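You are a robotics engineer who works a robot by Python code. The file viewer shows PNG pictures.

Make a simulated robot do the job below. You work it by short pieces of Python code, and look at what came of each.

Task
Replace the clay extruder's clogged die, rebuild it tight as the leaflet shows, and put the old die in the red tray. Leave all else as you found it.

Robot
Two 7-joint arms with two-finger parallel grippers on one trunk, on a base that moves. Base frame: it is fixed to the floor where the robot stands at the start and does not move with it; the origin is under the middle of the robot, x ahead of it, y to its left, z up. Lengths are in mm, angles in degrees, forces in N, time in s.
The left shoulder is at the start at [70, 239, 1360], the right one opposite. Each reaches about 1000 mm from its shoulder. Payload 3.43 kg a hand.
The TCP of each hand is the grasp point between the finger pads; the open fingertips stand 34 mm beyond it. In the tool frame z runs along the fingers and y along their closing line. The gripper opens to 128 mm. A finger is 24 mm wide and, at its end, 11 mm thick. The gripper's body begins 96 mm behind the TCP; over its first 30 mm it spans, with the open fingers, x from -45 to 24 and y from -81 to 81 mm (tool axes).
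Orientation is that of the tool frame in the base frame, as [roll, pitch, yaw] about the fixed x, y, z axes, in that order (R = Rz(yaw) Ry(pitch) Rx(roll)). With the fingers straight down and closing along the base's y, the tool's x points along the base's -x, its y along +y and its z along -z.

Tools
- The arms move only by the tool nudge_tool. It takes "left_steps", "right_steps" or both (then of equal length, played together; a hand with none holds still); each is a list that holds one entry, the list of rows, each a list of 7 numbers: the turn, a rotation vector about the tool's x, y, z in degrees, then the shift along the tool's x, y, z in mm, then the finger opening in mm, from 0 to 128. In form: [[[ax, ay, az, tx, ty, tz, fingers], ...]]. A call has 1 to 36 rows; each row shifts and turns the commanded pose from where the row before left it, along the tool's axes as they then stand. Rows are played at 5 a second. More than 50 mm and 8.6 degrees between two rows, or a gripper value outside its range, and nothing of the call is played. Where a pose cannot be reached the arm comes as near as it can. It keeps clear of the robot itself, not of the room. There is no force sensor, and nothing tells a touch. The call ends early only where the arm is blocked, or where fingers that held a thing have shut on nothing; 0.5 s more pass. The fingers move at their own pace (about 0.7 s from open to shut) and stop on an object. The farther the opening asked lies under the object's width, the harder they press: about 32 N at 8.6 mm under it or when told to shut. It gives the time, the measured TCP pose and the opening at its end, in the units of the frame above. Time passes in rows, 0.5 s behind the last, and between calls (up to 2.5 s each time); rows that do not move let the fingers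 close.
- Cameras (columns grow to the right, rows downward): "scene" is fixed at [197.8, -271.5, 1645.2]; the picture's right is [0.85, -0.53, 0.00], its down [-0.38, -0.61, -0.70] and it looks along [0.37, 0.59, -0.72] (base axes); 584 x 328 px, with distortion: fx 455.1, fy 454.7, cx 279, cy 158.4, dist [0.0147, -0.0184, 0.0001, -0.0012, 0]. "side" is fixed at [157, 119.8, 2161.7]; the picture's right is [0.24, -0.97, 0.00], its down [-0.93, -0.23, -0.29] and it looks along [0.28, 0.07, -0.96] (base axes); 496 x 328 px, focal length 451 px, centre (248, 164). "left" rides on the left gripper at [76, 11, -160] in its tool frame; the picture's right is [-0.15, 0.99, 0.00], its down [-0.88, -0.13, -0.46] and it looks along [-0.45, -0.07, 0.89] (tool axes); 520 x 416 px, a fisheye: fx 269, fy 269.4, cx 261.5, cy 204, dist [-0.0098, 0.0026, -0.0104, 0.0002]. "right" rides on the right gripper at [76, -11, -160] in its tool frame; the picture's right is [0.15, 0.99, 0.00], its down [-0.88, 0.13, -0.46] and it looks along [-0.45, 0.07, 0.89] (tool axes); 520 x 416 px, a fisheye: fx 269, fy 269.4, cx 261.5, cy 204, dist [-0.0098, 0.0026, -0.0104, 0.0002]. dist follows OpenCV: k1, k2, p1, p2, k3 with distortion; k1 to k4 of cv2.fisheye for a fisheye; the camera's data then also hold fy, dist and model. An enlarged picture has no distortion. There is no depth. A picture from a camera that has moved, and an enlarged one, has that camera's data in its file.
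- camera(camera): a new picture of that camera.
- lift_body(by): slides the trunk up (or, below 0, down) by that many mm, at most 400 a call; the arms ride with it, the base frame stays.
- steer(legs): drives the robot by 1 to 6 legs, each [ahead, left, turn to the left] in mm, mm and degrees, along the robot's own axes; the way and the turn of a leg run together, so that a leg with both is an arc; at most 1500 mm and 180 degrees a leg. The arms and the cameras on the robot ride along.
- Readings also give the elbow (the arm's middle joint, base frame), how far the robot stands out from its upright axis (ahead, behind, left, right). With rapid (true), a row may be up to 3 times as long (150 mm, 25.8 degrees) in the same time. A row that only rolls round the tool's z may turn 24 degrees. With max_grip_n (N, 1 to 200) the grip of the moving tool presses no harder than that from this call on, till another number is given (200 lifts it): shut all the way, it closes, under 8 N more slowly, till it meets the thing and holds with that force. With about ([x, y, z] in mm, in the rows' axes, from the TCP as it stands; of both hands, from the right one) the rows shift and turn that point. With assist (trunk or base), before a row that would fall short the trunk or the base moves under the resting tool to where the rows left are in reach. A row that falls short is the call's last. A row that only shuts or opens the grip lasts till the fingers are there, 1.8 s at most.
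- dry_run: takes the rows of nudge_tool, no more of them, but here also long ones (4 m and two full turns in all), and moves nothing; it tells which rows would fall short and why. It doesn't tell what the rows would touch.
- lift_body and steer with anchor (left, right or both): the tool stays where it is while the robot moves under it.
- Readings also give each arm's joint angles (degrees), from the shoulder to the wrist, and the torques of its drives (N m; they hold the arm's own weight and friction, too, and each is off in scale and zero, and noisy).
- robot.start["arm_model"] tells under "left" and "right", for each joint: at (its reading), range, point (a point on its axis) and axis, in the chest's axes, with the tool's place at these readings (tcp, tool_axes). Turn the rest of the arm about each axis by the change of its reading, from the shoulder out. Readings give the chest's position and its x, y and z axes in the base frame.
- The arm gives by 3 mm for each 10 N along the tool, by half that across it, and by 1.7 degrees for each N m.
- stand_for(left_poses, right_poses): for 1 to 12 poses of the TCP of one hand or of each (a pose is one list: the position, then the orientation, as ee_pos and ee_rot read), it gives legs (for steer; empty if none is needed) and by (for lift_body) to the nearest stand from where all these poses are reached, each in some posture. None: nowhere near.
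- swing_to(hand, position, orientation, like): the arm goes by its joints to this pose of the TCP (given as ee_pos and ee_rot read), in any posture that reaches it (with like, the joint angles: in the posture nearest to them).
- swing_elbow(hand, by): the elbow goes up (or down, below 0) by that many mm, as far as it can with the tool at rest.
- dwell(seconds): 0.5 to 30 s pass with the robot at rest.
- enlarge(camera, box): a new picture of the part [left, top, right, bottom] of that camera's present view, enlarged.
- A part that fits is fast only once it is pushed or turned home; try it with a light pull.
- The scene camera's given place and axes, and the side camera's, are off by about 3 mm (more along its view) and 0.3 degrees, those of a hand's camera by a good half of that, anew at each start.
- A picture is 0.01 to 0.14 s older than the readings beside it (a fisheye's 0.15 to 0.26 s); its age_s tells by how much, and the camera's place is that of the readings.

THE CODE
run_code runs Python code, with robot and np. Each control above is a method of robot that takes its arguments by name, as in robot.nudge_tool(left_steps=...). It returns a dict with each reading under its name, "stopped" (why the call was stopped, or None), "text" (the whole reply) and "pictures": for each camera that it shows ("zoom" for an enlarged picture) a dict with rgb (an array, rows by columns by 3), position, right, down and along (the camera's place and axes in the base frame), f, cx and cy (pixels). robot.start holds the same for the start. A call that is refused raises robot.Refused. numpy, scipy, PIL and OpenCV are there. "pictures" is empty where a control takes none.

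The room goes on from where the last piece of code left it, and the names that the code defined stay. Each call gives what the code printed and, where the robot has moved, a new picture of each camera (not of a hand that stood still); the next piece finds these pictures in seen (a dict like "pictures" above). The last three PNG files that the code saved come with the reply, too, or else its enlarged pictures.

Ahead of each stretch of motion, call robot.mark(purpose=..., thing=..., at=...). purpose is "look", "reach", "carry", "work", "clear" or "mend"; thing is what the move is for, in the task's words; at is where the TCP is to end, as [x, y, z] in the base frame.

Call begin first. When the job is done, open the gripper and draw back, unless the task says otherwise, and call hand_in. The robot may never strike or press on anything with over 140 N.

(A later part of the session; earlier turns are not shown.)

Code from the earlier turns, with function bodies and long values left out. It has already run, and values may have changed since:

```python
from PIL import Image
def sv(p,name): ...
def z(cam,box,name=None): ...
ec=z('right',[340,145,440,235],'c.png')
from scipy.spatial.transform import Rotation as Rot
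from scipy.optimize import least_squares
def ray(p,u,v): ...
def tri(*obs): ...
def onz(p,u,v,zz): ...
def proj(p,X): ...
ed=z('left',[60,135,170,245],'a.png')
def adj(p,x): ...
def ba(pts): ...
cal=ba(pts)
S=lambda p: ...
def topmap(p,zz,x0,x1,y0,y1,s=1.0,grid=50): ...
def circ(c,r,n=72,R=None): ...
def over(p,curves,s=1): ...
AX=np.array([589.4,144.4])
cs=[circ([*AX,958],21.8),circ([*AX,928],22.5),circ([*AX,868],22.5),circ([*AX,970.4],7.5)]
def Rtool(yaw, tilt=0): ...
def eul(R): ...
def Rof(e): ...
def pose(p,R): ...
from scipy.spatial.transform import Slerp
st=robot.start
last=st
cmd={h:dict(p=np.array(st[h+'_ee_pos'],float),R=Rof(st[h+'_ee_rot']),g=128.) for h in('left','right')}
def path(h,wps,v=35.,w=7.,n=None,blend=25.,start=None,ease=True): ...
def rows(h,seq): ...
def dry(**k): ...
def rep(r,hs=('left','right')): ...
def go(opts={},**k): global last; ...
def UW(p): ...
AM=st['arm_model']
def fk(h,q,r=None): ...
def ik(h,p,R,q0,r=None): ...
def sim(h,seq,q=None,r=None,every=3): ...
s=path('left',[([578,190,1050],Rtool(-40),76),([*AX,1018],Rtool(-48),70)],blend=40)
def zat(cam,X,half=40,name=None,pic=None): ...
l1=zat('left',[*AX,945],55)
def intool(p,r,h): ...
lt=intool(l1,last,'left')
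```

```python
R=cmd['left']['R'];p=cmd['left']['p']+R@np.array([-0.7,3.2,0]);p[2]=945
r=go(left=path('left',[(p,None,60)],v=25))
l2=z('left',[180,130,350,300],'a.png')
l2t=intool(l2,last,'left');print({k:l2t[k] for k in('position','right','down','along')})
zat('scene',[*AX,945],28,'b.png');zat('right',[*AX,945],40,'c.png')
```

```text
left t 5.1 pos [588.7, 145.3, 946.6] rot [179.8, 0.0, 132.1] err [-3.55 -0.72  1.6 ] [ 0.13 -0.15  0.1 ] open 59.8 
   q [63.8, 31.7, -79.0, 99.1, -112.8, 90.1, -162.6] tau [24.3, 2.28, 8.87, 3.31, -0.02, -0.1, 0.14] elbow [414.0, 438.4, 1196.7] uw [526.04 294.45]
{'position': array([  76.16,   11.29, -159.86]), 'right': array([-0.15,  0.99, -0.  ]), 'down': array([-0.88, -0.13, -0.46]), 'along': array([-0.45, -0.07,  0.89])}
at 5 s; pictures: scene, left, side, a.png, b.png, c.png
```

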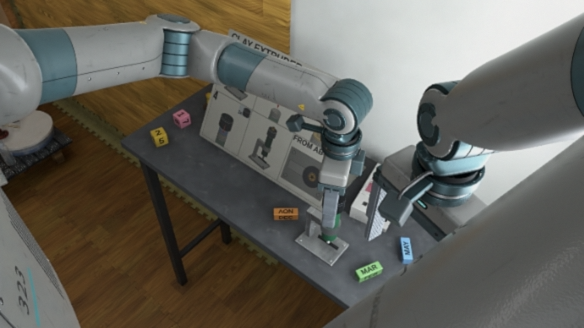

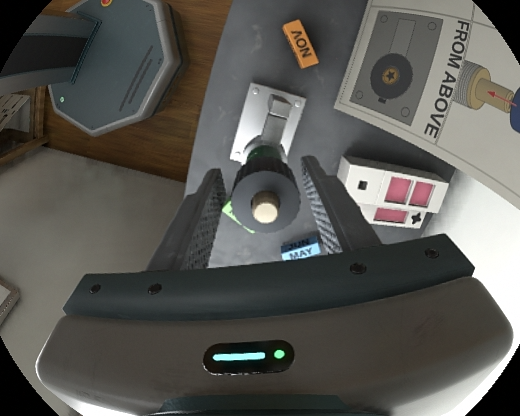

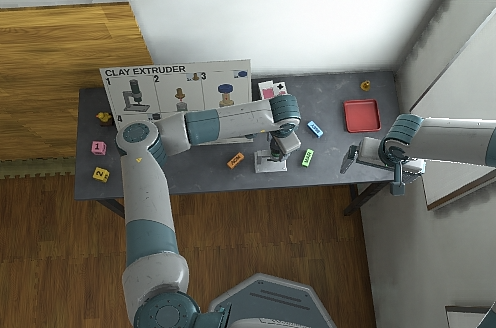

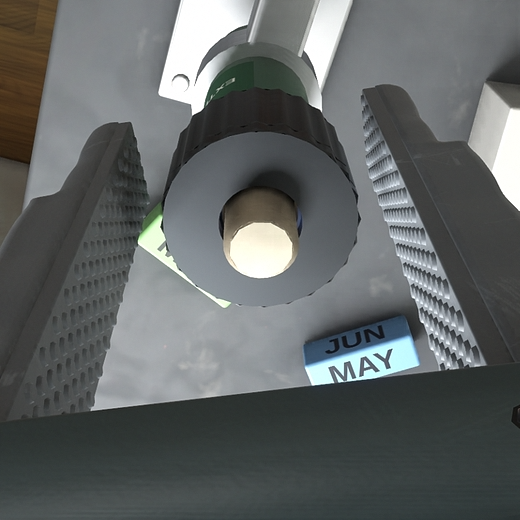

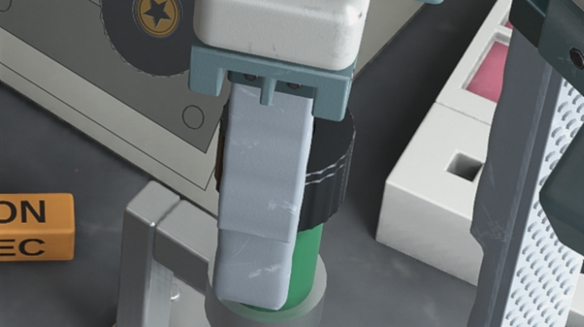

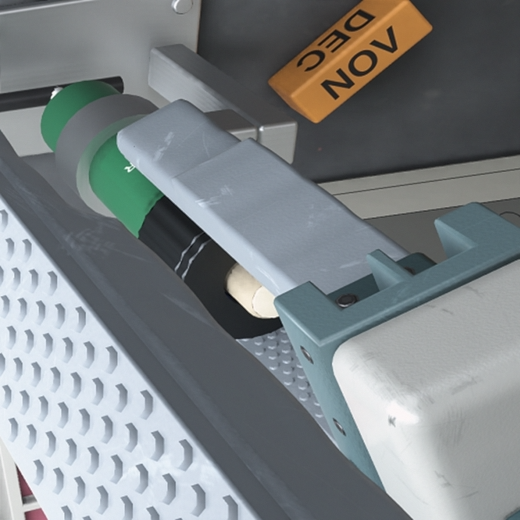

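```python
def nom(p,h):
    s=1 if h=='left' else -1
    az=np.radians(8.4);el=np.radians(27.1)
    right=np.array([-s*np.sin(az),np.cos(az),0]);along=np.array([-np.sin(el)*np.cos(az),-s*np.sin(el)*np.sin(az),np.cos(el)])
    q=dict(p);q.update(position=np.array([76.,11*s,-160]),right=right,along=along,down=np.cross(along,right));return q
from scipy.ndimage import map_coordinates, gaussian_filter
def edges(p,curve,w=5,sig=0.8):
    uv=proj(p,curve);t=np.gradient(uv,axis=0);n=np.stack([t[:,1],-t[:,0]],-1);n/=np.linalg.norm(n,axis=1)[:,None]
    im=gaussian_filter(p['rgb'].astype(float),(sig,sig,0));s=np.arange(-w,w+.01,.25);o=[];m=[]
    for a,b in zip(uv,n):
        q=a+s[:,None]*b;v=np.stack([map_coordinates(im[...,k],[q[:,1],q[:,0]],order=1,mode='nearest') for k in range(3)],-1)
        g=gaussian_filter(np.linalg.norm(np.gradient(v,axis=0),axis=1),2);i=g.argmax();o.append(q[i]);m.append(g[i])
    return np.array(o),np.array(m)
n1=nom(l1,'left');n2=nom(l2,'left')
print('tips1',onz(n1,20,303.5,34),onz(n1,452.5,241.5,34),'cap',onz(n1,262.7,290.5,60.7))
print('tips2',onz(n2,131,122,34),onz(n2,362,89,34),'cap',onz(n2,261,213,-11.4))
l2b=z('left',[205,140,325,260]);n=nom(l2b,'left')
def fing(g):return [np.array([[12,s*g/2,-60],[12,s*g/2,34],[-12,s*g/2,34],[-12,s*g/2,-60]]) for s in(1,-1)]
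c=onz(n2,261,213,-11.4)
Image.fromarray(over(n,[circ(c,21.8),circ(c+[0,0,30],22.5),circ(c,9.2)]+fing(59.8),2)).save('a.png')
```

```text
tips1 [ 12.9  -35.96  34.  ] [13.   37.83 34.  ] cap [-0.06  4.6  60.7 ]
tips2 [ 12.91 -30.21  34.  ] [12.97 32.03 34.  ] cap [  3.04   3.06 -11.4 ]
at 5 s; pictures: a.png
```

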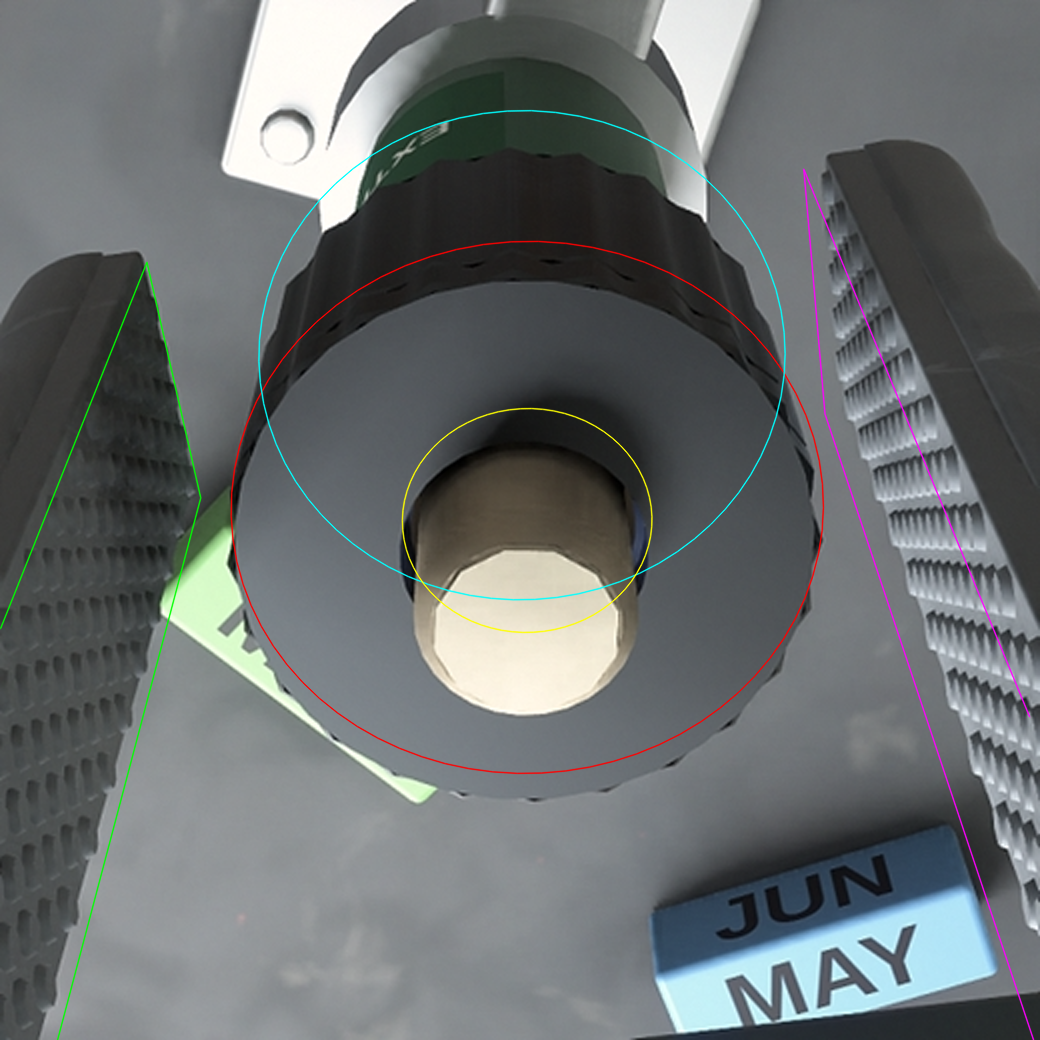

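```python
r1=zat('right',[*AX,935],30)
def fbox(p,R,g,t=11,zt=10):
    o=[]
    for s in(1,-1):
        o.append(np.array([[12,s*(g/2+t),zt],[12,s*(g/2+t),34],[-12,s*(g/2+t),34],[-12,s*(g/2+t),zt],[-12,s*g/2,zt],[-12,s*g/2,-40],[-12,s*g/2,34],[12,s*g/2,34],[12,s*g/2,-40]])@R.T+p)
    return o
Image.fromarray(over(r1,[circ([*AX,958],21.8),circ([*AX,928],22.5),circ([*AX,877],21)]+fbox([*AX,946],cmd['left']['R'],60),2)).save('a.png')
s1=adj(zat('scene',[*AX,935],22),cal['scene'])
Image.fromarray(over(s1,[circ([*AX,958],21.8),circ([*AX,928],22.5),circ([*AX,877],21)]+fbox([*AX,946],cmd['left']['R'],60),2)).save('b.png')
```

```text
at 5 s; pictures: a.png, b.png
```

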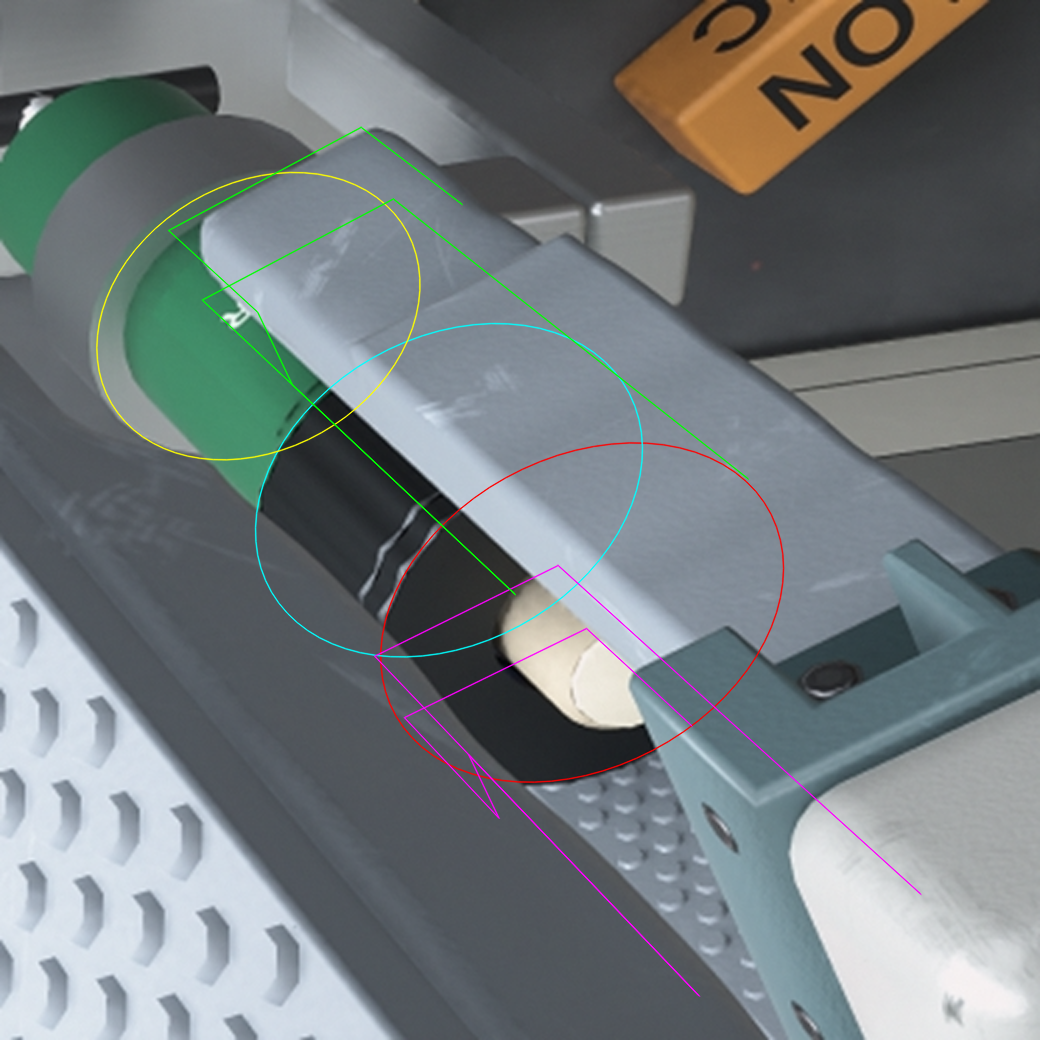

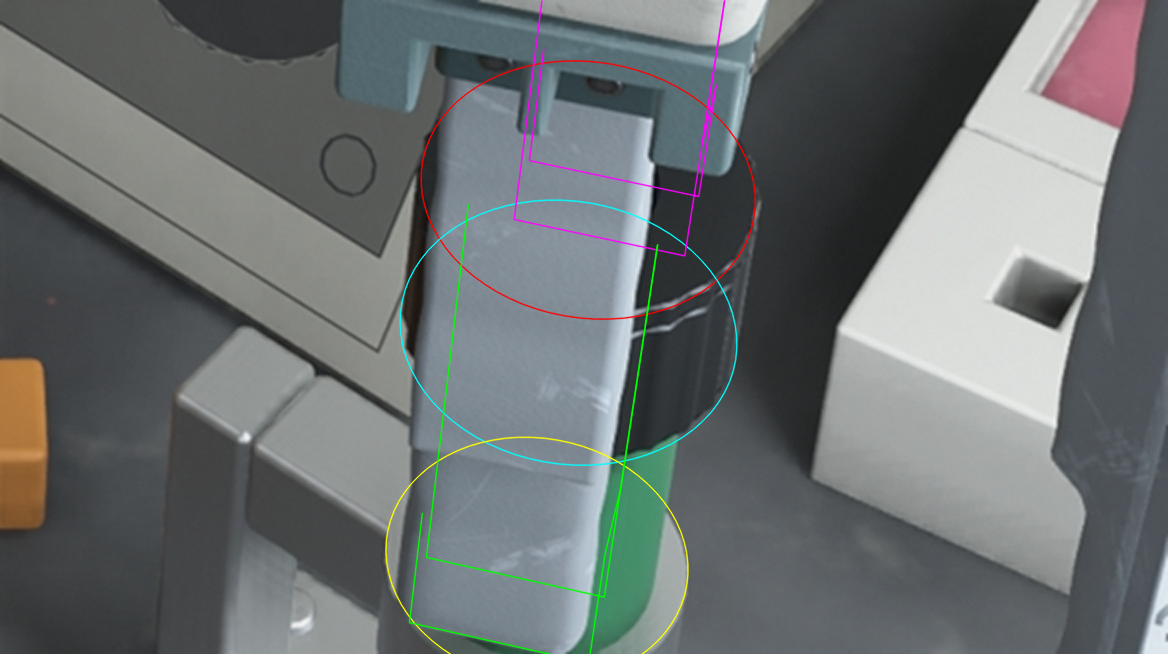

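```python
def raw(h,rs,**opts):
    p,R=cmd[h]['p'],cmd[h]['R'];seq=[]
    for r in rs:
        p=p+R@np.array(r[3:6],float);R=R@Rot.from_rotvec(np.radians(r[:3])).as_matrix();seq.append((p,R,r[6]))
    return go(opts,**{h:seq})
r=raw('left',[[0,0,0,-1.4,1.5,0,54],[0,0,0,0,0,0,0]])
g0=z('left',[205,110,335,260],'a.png')
robot.mark(purpose='work',thing='extruder cap (unscrew)',at=[589.4,144.4,947])
r=raw('left',[[0,0,-6,0,0,0,0],[0,0,-12,0,0,-.1,0],[0,0,-14,0,0,-.1,0],[0,0,-13,0,0,-.1,0]])
g1=z('left',[205,110,335,260],'b.png')
z('scene',[290,180,365,270],'c.png')
```

```text
left t 6.1 pos [589.4, 147.4, 944.9] rot [179.8, 0.0, 132.2] err [-4.9   1.42 -0.1 ] [ 0.13 -0.15  0.2 ] open 43.2 
   q [63.8, 31.7, -79.0, 98.6, -112.7, 90.0, -162.9] tau [25.81, 1.13, 10.11, 2.68, -0.37, -1.03, 0.06] elbow [415.0, 438.8, 1197.0] uw [527.11 294.53]
left t 7.4 pos [588.3, 145.6, 946.5] rot [179.9, -0.1, 176.7] err [-6.   -0.38  1.2 ] [ 0.11  0.09 -0.3 ] open 43.2 
   q [60.4, 30.8, -74.0, 98.5, -115.1, 93.6, -120.0] tau [26.44, 2.83, 9.76, 1.3, -1.01, -0.22, 0.14] elbow [411.0, 432.0, 1177.8] uw [521.26 289.24]
at 7 s; pictures: scene, left, side, a.png, b.png, c.png
```

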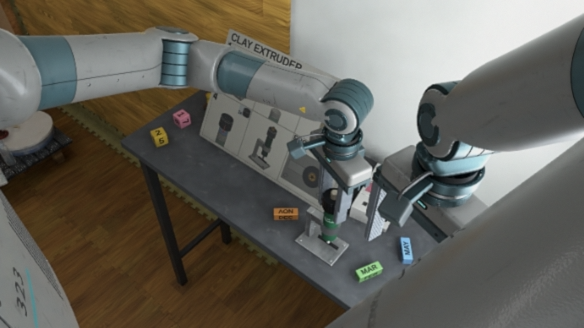

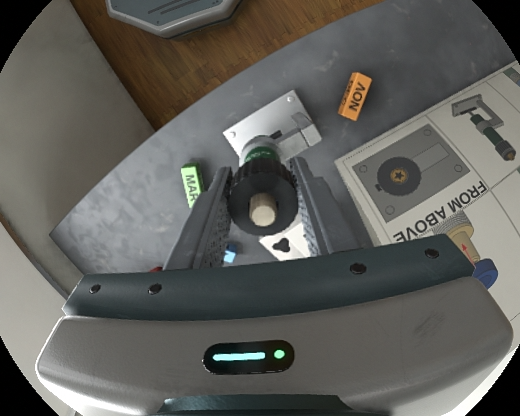

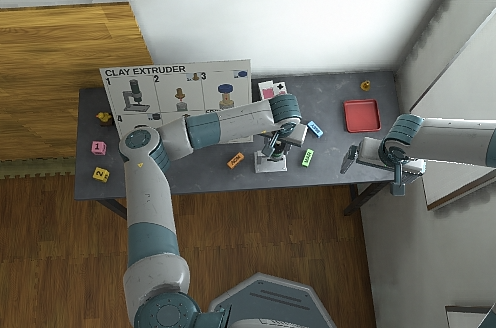

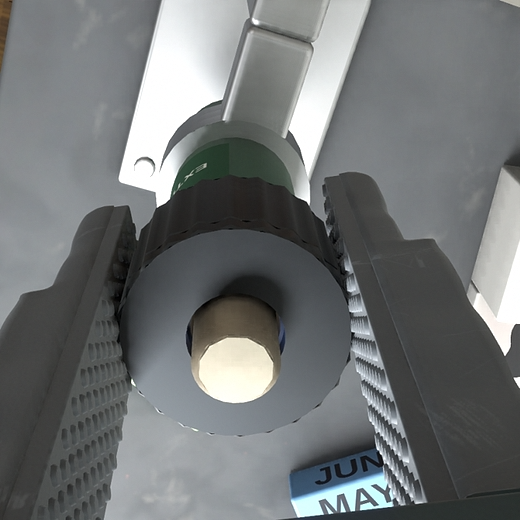

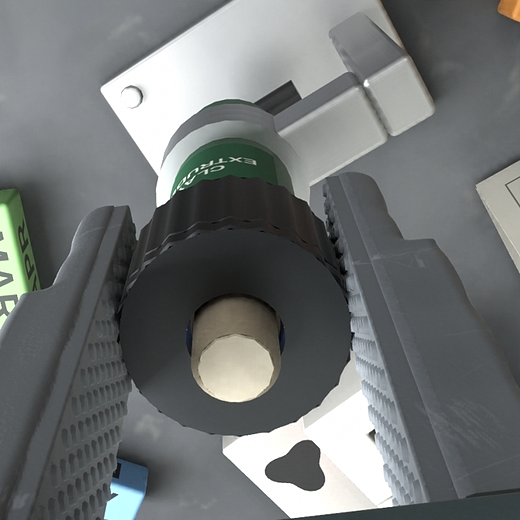

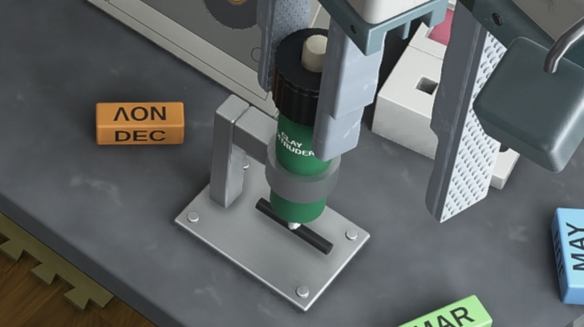

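```python
rs=[[0,0,-10,0,0,-.1,0]]+[[0,0,-20,0,0,-.2,0]]*13+[[0,0,-10,0,0,-.1,0]]
d=robot.dry_run(left_steps=[rs]);print(d['text'])
if 'every row' in d['text']:
    r=raw('left',rs);print(r['text'])
    g2=z('left',[205,110,335,260],'a.png')
    s2=zat('scene',[*AX,935],22,'b.png');r2=zat('right',[*AX,935],30,'c.png')
```

```text
every row is in reach
left t 10.9 pos [591.5, 147.3, 948.4] rot [179.9, 0.0, 96.8] err [-2.8   1.32  0.3 ] [ 0.01 -0.1  -0.2 ] open 43.2 
   q [49.1, 26.2, -55.9, 98.6, -125.4, 105.6, 152.9] tau [25.45, 0.5, 7.9, 5.62, 0.0, -0.54, 0.17] elbow [381.1, 405.2, 1113.8] uw [484.72 272.61]
t: 10.9
left_ee_pos: [591.5, 147.3, 948.4]
left_ee_rot: [179.9, 0.0, 96.8]
left_opening: 43.2
left_joint angles: [49.1, 26.2, -55.9, 98.6, -125.4, 105.6, 152.9]
left_joint torques: [25.45, 0.5, 7.9, 5.62, 0.0, -0.54, 0.17]
left_elbow: [381.1, 405.2, 1113.8]
right_ee_pos: [512.2, -97.0, 1133.9]
right_ee_rot: [-179.9, -0.1, -180.0]
right_opening: 128.2
right_joint angles: [131.5, 11.0, -144.2, 117.4, 121.3, -39.4, 70.6]
right_joint torques: [21.67, 2.88, 6.14, -5.86, 0.12, -0.05, -0.03]
right_elbow: [403.5, -301.3, 1619.1]
left joints allow a turn about the tool's z of: [340.0, -20.0]
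trunk travel left (down, up): [-840.0, 100.0]
robot x, y, heading: [-0.0, 1.6, 0.2]
stands out: [659.0, 299.0, 489.0, 376.0]
chest position: [4.8, 2.1, 1358.0]
chest axes: [[1.0, 0.0002, -0.0041], [-0.0002, 1.0, -0.0008], [0.0041, 0.0008, 1.0]]
at 11 s; pictures: scene, left, side, a.png, b.png, c.png
```

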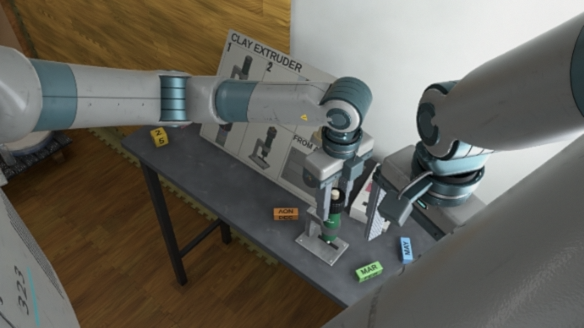

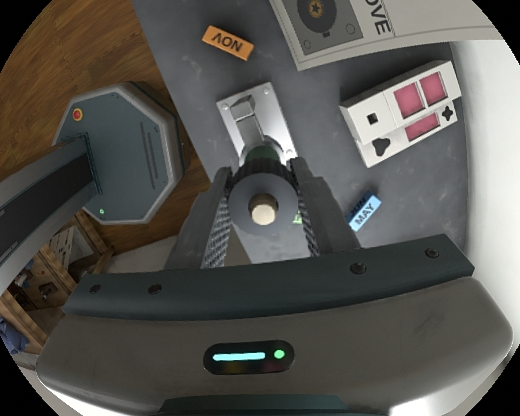

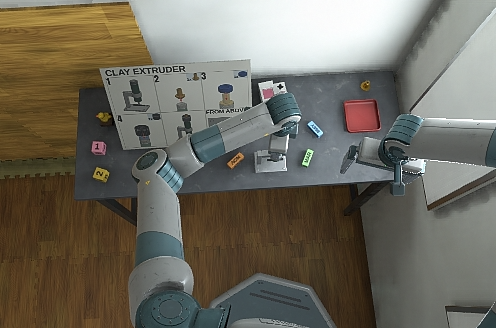

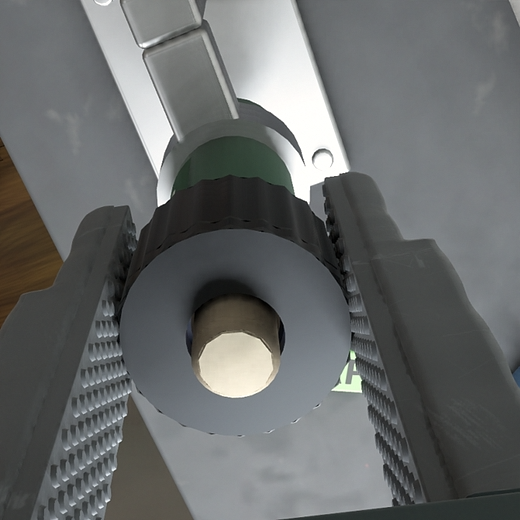

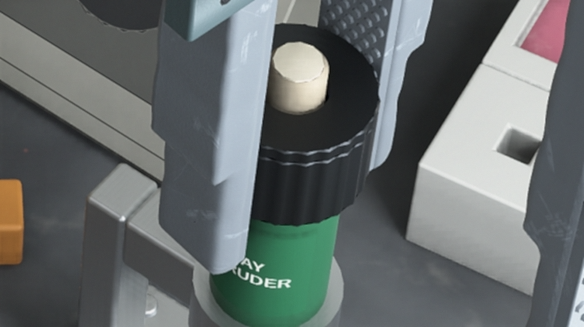

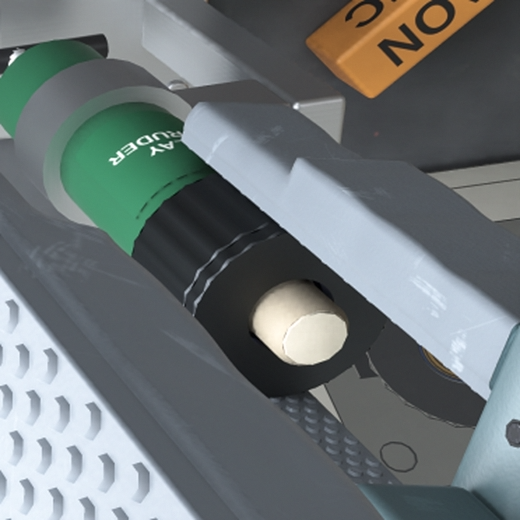

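```python
r=raw('left',[[0,0,-5,0,0,-1.5,0],[0,0,-5,0,0,-1.5,0]])
g3=z('left',[205,110,335,260],'a.png')
s3=zat('scene',[*AX,935],22);r3=zat('right',[*AX,935],30)
def same(p,ref):
    q=dict(p);q.update({k:ref[k] for k in('position','right','down','along')});return q
Image.fromarray(np.hstack([over(same(q,r1),[circ([*AX,958],21.8),circ([*AX,961],21.8),circ([*AX,964],21.8)],2)[350:850,300:850] for q in (r1,r2,r3)])).save('b.png')
Image.fromarray(np.hstack([over(same(q,s1),[circ([*AX,958],21.8),circ([*AX,961],21.8),circ([*AX,964],21.8)],2)[:600,350:850] for q in (s1,s2,s3)])).save('c.png')
```

```text
left t 11.8 pos [591.1, 147.3, 948.4] rot [179.9, -0.3, 107.1] err [-3.2   1.32 -2.7 ] [ 0.32 -0.01  0.1 ] open 43.2 
   q [47.9, 25.5, -54.0, 98.8, -126.7, 107.1, 162.4] tau [28.37, 0.02, 10.52, 7.06, 0.12, -0.68, 0.14] elbow [377.0, 397.2, 1105.1] uw [478.42 266.21]
at 12 s; pictures: scene, left, side, a.png, b.png, c.png
```

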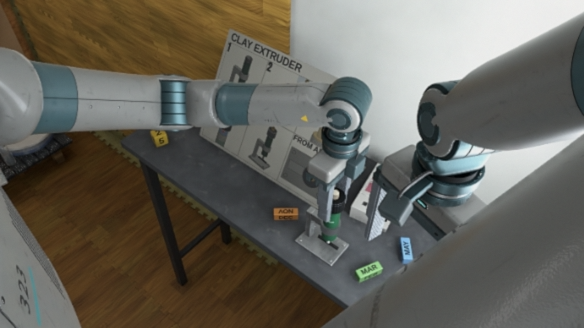

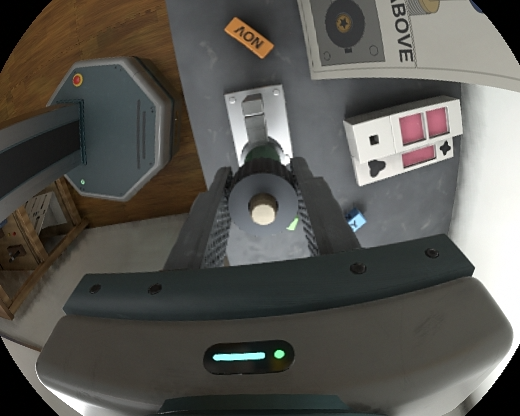

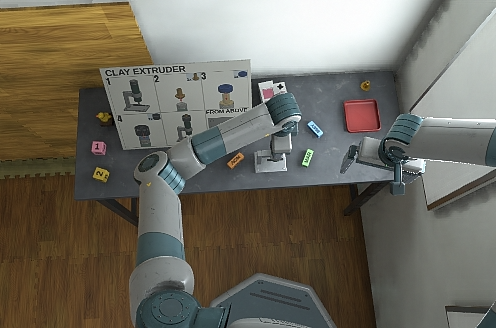

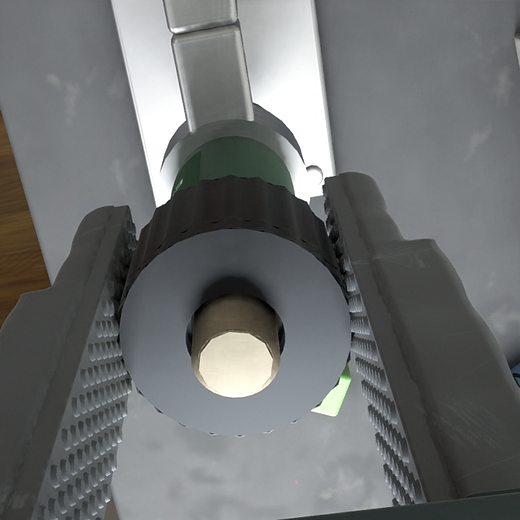

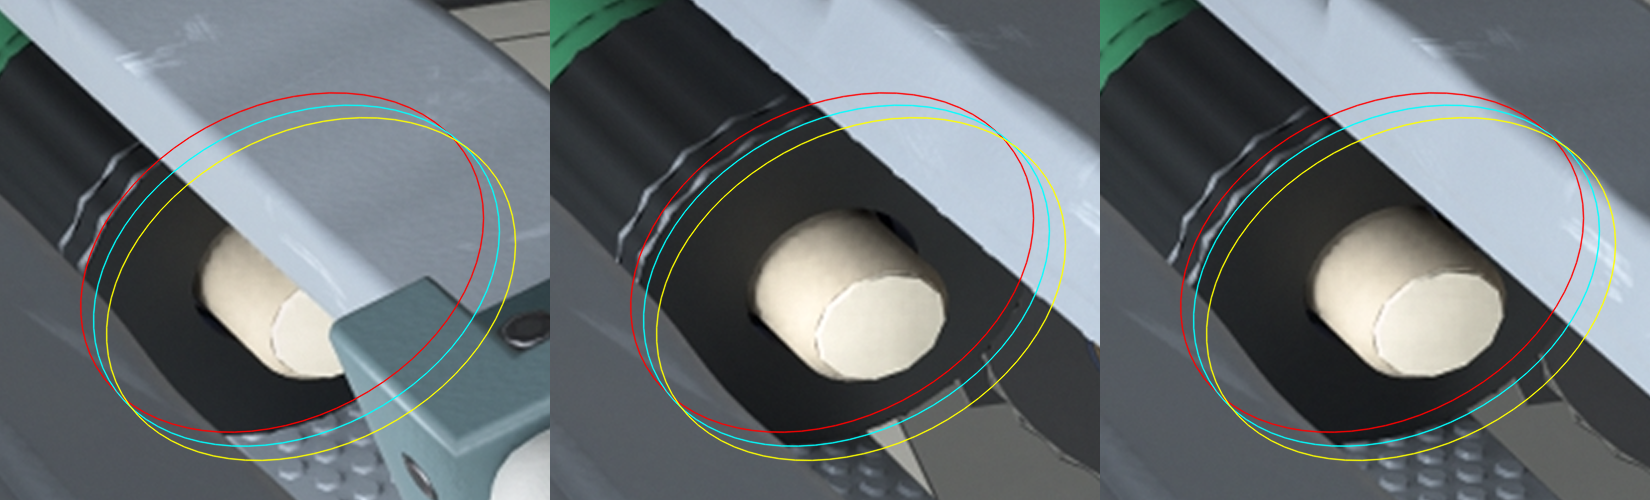

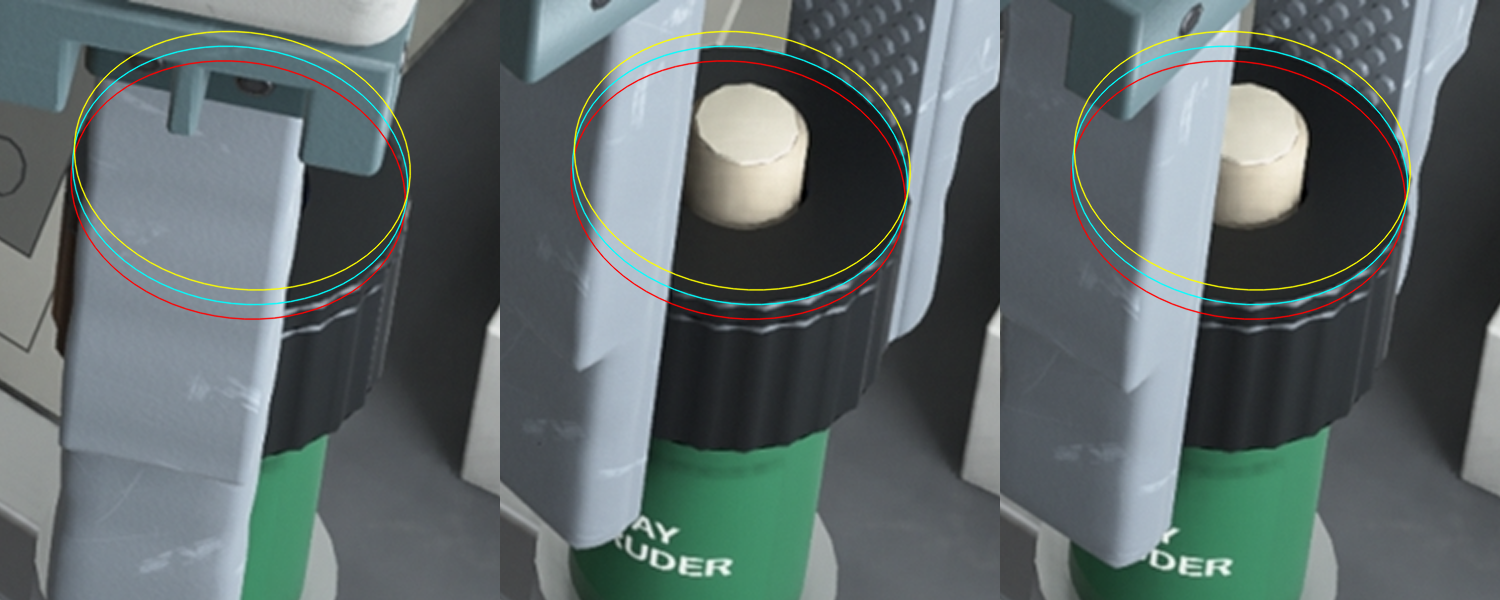

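```python
rs=[[0,0,0,0,0,3.7,0],[0,0,0,0,0,0,60],[0,0,11,0,0,0,60]]+[[0,0,23.8,0,0,0,60]]*13+[[0,0,9.6,0,0,0,60]]
d=robot.dry_run(left_steps=[rs]);print(d['text'])
def capview(g,c=(0.3,1,-11.4)):
    p=z('left',[205,110,335,260]);n=nom(p,'left');c=np.array(c,float)
    return p,over(n,[circ(c,21.3),circ(c,9)],1)
if 'every row' in d['text']:
    r=raw('left',rs)
    c0=onz(nom(g0,'left'),236,332,-11.4);print(c0)
    c0=c0+[1.2,0,0]
    g4,im=capview(60,c0)
    Image.fromarray(np.hstack([over(nom(g0,'left'),[circ(c0,21.3),circ(c0,9)]),im])).save('a.png')
```

```text
every row is in reach
left t 16.1 pos [592.5, 145.9, 948.2] rot [179.8, 0.1, 136.9] err [-1.8  -0.08  0.8 ] [ 0.08 -0.21 -0.1 ] open 60.2 
   q [75.5, 32.1, -95.9, 98.7, -104.8, 78.6, -154.4] tau [25.03, 1.17, 9.37, 1.88, 0.14, -0.1, 0.11] elbow [437.5, 438.8, 1259.3] uw [548.58 287.8 ]
[ -0.06   1.15 -11.4 ]
at 16 s; pictures: scene, left, side, a.png
```

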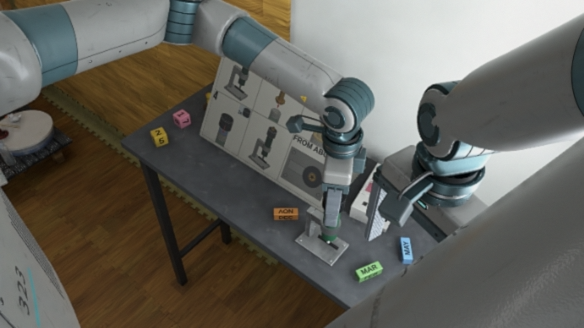

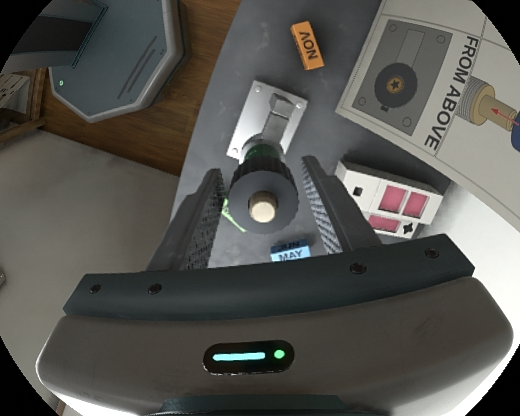

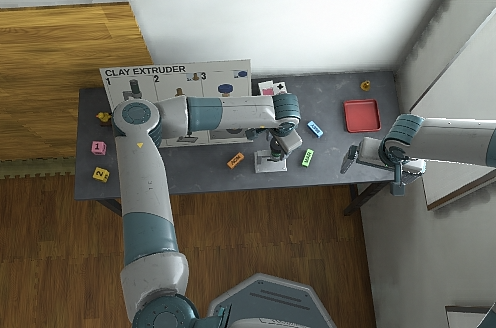

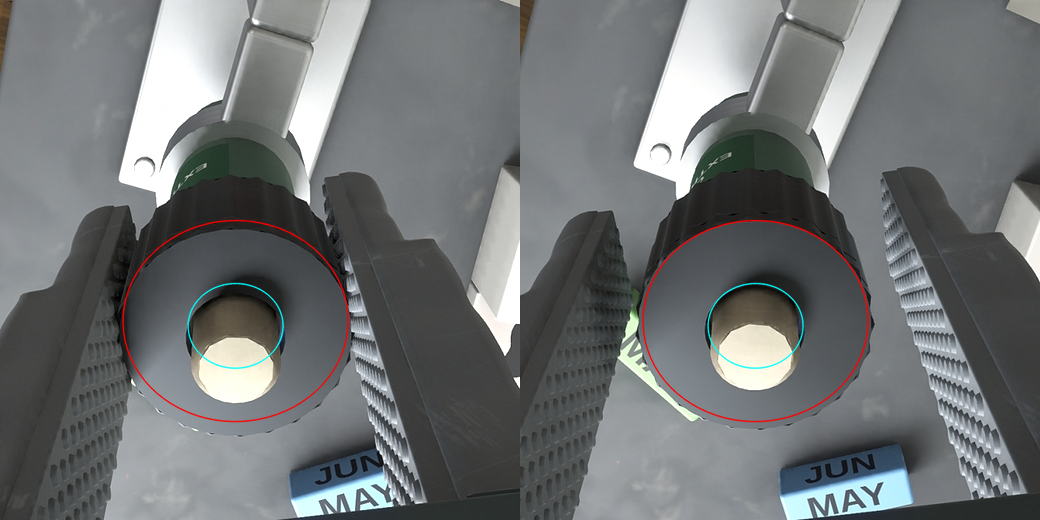

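```python
rs=[[0,0,0,0,0,0,0],[0,0,-10,0,0,-.1,0]]+[[0,0,-20,0,0,-.15,0]]*6+[[0,0,-20,0,0,-.9,0]]*2+[[0,0,-10,0,0,-.8,0]]
r=raw('left',rs)
g5,im=capview(43,c0);Image.fromarray(im).save('a.png')
r4=zat('right',[*AX,935],30);s4=zat('scene',[*AX,935],22)
H=[circ([*AX,zz],21.8) for zz in(958,961,964,967)]
Image.fromarray(over(same(r4,r1),H,2)).save('b.png');Image.fromarray(over(same(s4,s1),H,2)).save('c.png')
```

```text
left t 19.0 pos [593.4, 145.5, 948.8] rot [-180.0, -0.1, -43.0] err [-0.9  -0.48 -2.2 ] [-0.07 -0.07  0.  ] open 43.2 
   q [63.3, 31.5, -77.8, 98.7, -112.8, 90.9, 21.7] tau [28.33, 3.96, 11.56, 2.67, -0.34, 0.81, 0.15] elbow [411.9, 434.2, 1193.6] uw [522.78 291.07]
at 19 s; pictures: scene, left, side, a.png, b.png, c.png
```

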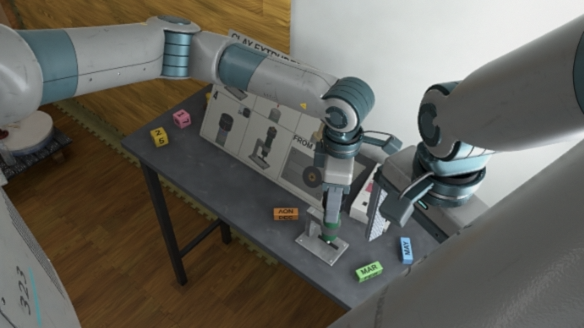

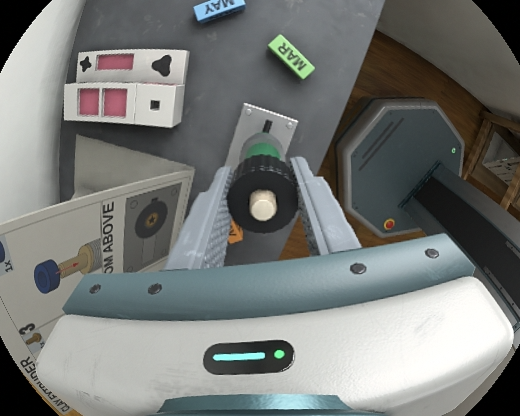

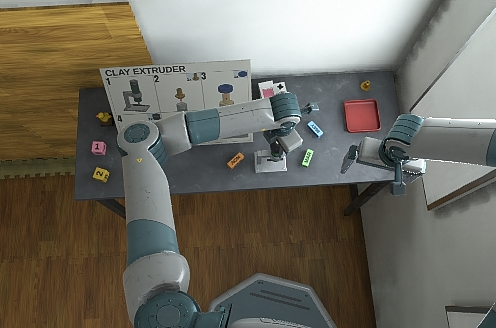

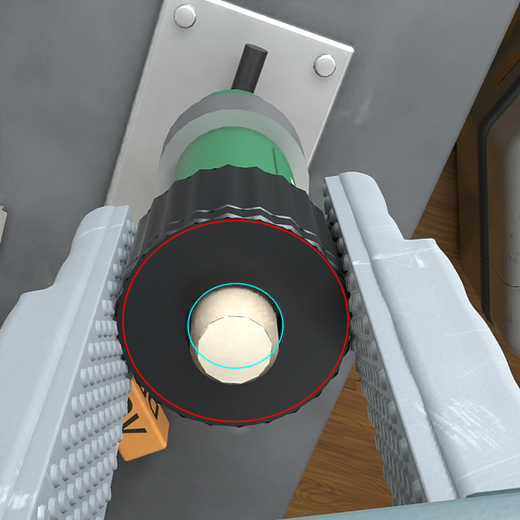

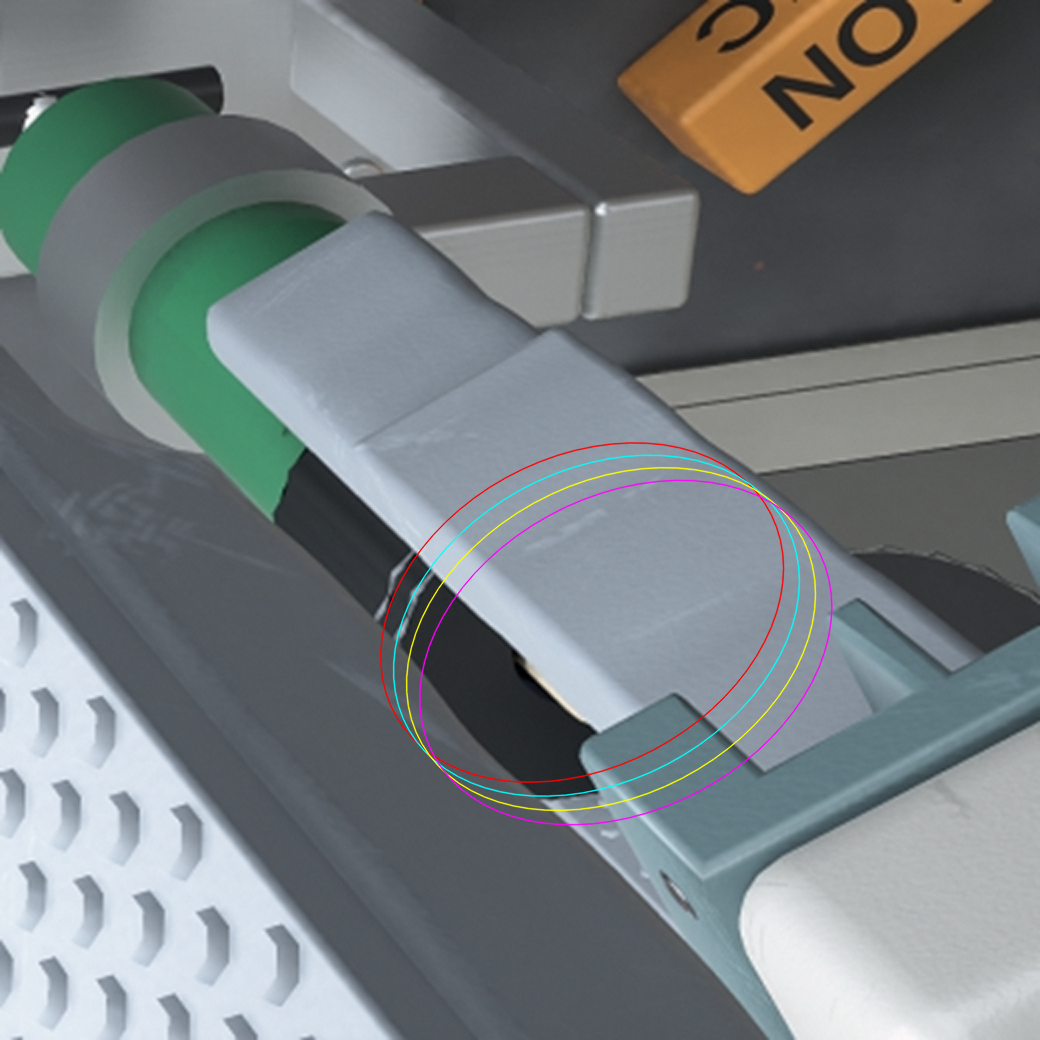

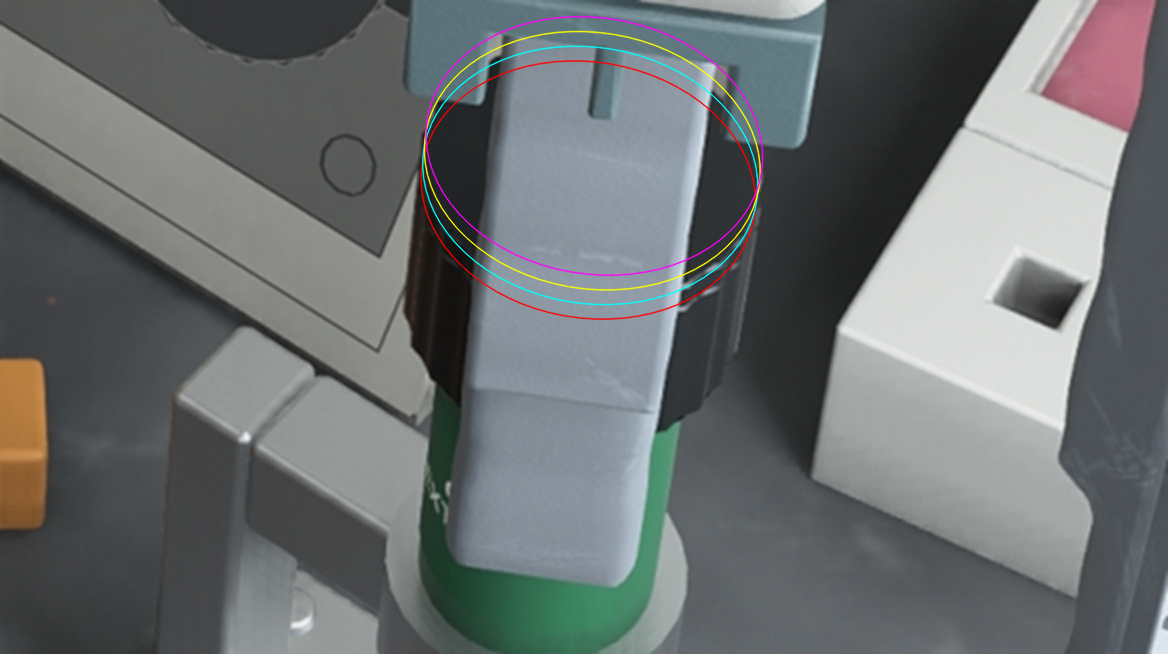

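```python
rs=[[0,0,-10,0,0,-.1,0]]+[[0,0,-21.5,0,0,-.17,0]]*6+[[0,0,-10,0,0,-.1,0]]
r=raw('left',rs)
g6,im=capview(43,c0);Image.fromarray(im).save('a.png')
r5=zat('right',[*AX,935],30);s5=zat('scene',[*AX,935],22)
Image.fromarray(over(same(r5,r1),H,2)).save('b.png');Image.fromarray(over(same(s5,s1),H,2)).save('c.png')
```

```text
left t 21.2 pos [592.7, 143.9, 950.4] rot [180.0, 0.2, 106.1] err [-1.6  -2.08 -1.82] [-0.19 -0.06  0.1 ] open 43.2 
   q [48.8, 26.0, -55.2, 98.8, -125.6, 106.1, 162.1] tau [26.87, 4.27, 10.06, 5.18, -0.53, 0.8, 0.16] elbow [380.3, 403.7, 1111.8] uw [483.51 271.42]
at 21 s; pictures: scene, left, side, a.png, b.png, c.png
```

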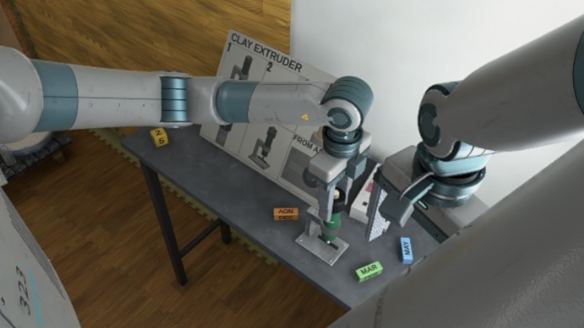

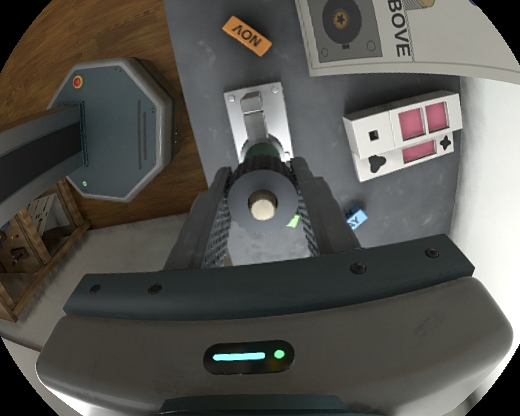

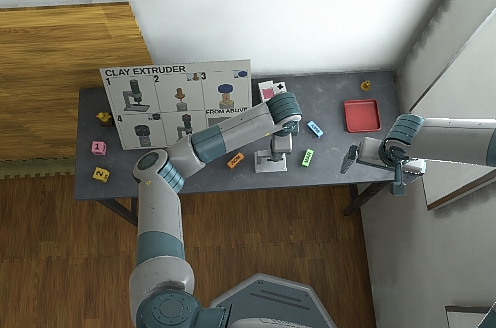

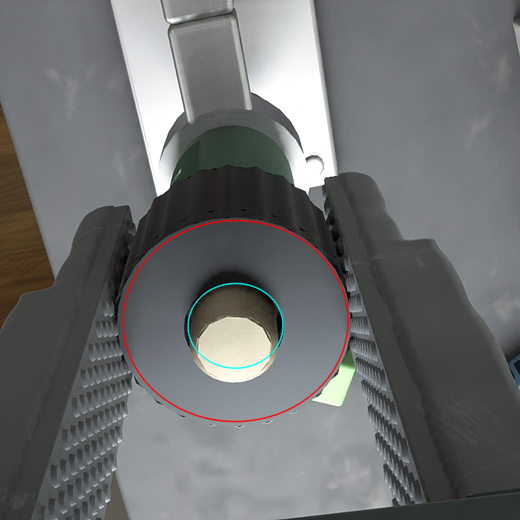

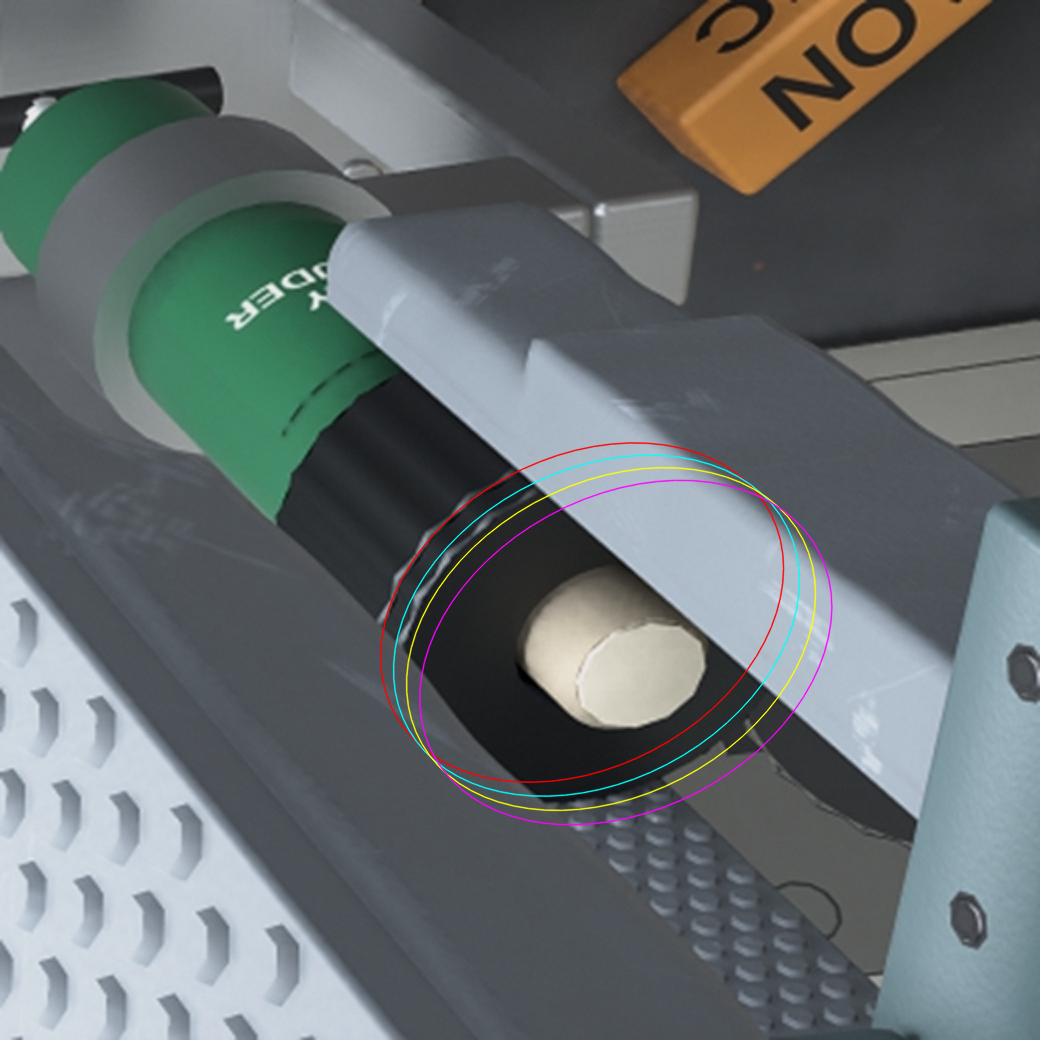

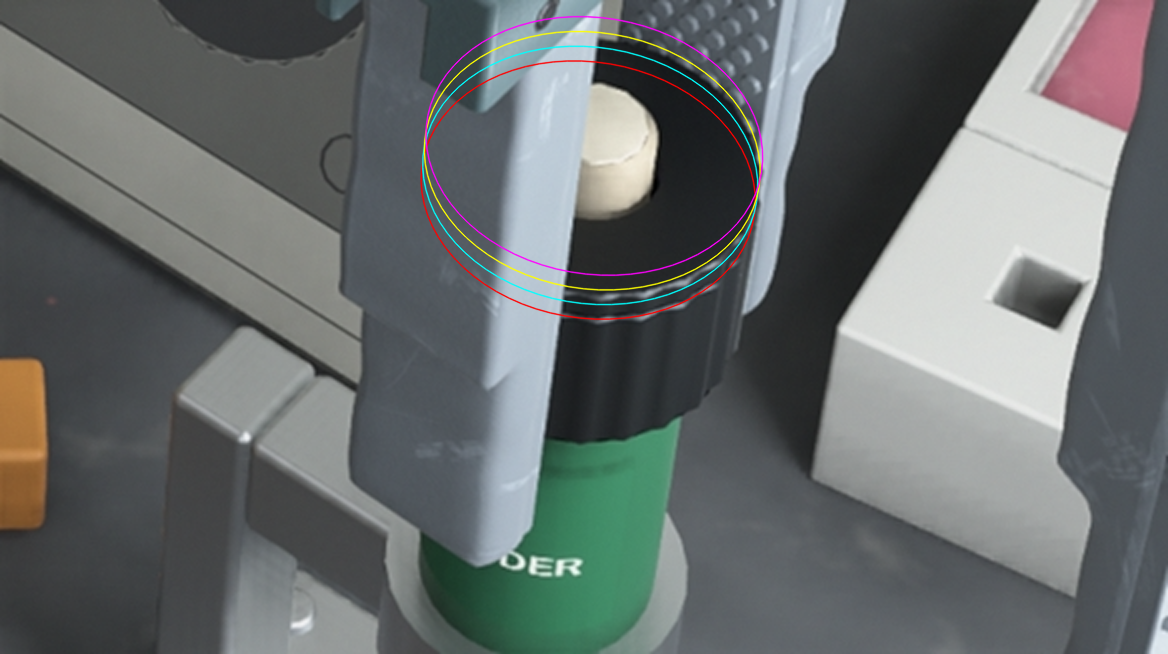

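```python
rs=[[0,0,0,0,0,2.8,0],[0,0,0,0,0,0,60],[0,0,11,0,0,0,60]]+[[0,0,23.8,0,0,0,60]]*13+[[0,0,9.6,0,0,0,60]]
r=raw('left',rs)
g7,im=capview(60,c0);Image.fromarray(im).save('a.png')
```

```text
left t 25.2 pos [592.1, 147.0, 951.3] rot [-180.0, -0.2, 135.8] err [-2.2   1.02  1.88] [ 0.14  0.14 -0.2 ] open 60.3 
   q [75.9, 32.1, -96.1, 98.6, -104.2, 78.5, -155.6] tau [26.01, 1.71, 9.19, 1.54, 0.12, -0.07, 0.05] elbow [437.8, 442.9, 1263.0] uw [550.09 291.62]
at 25 s; pictures: scene, left, side, a.png
```

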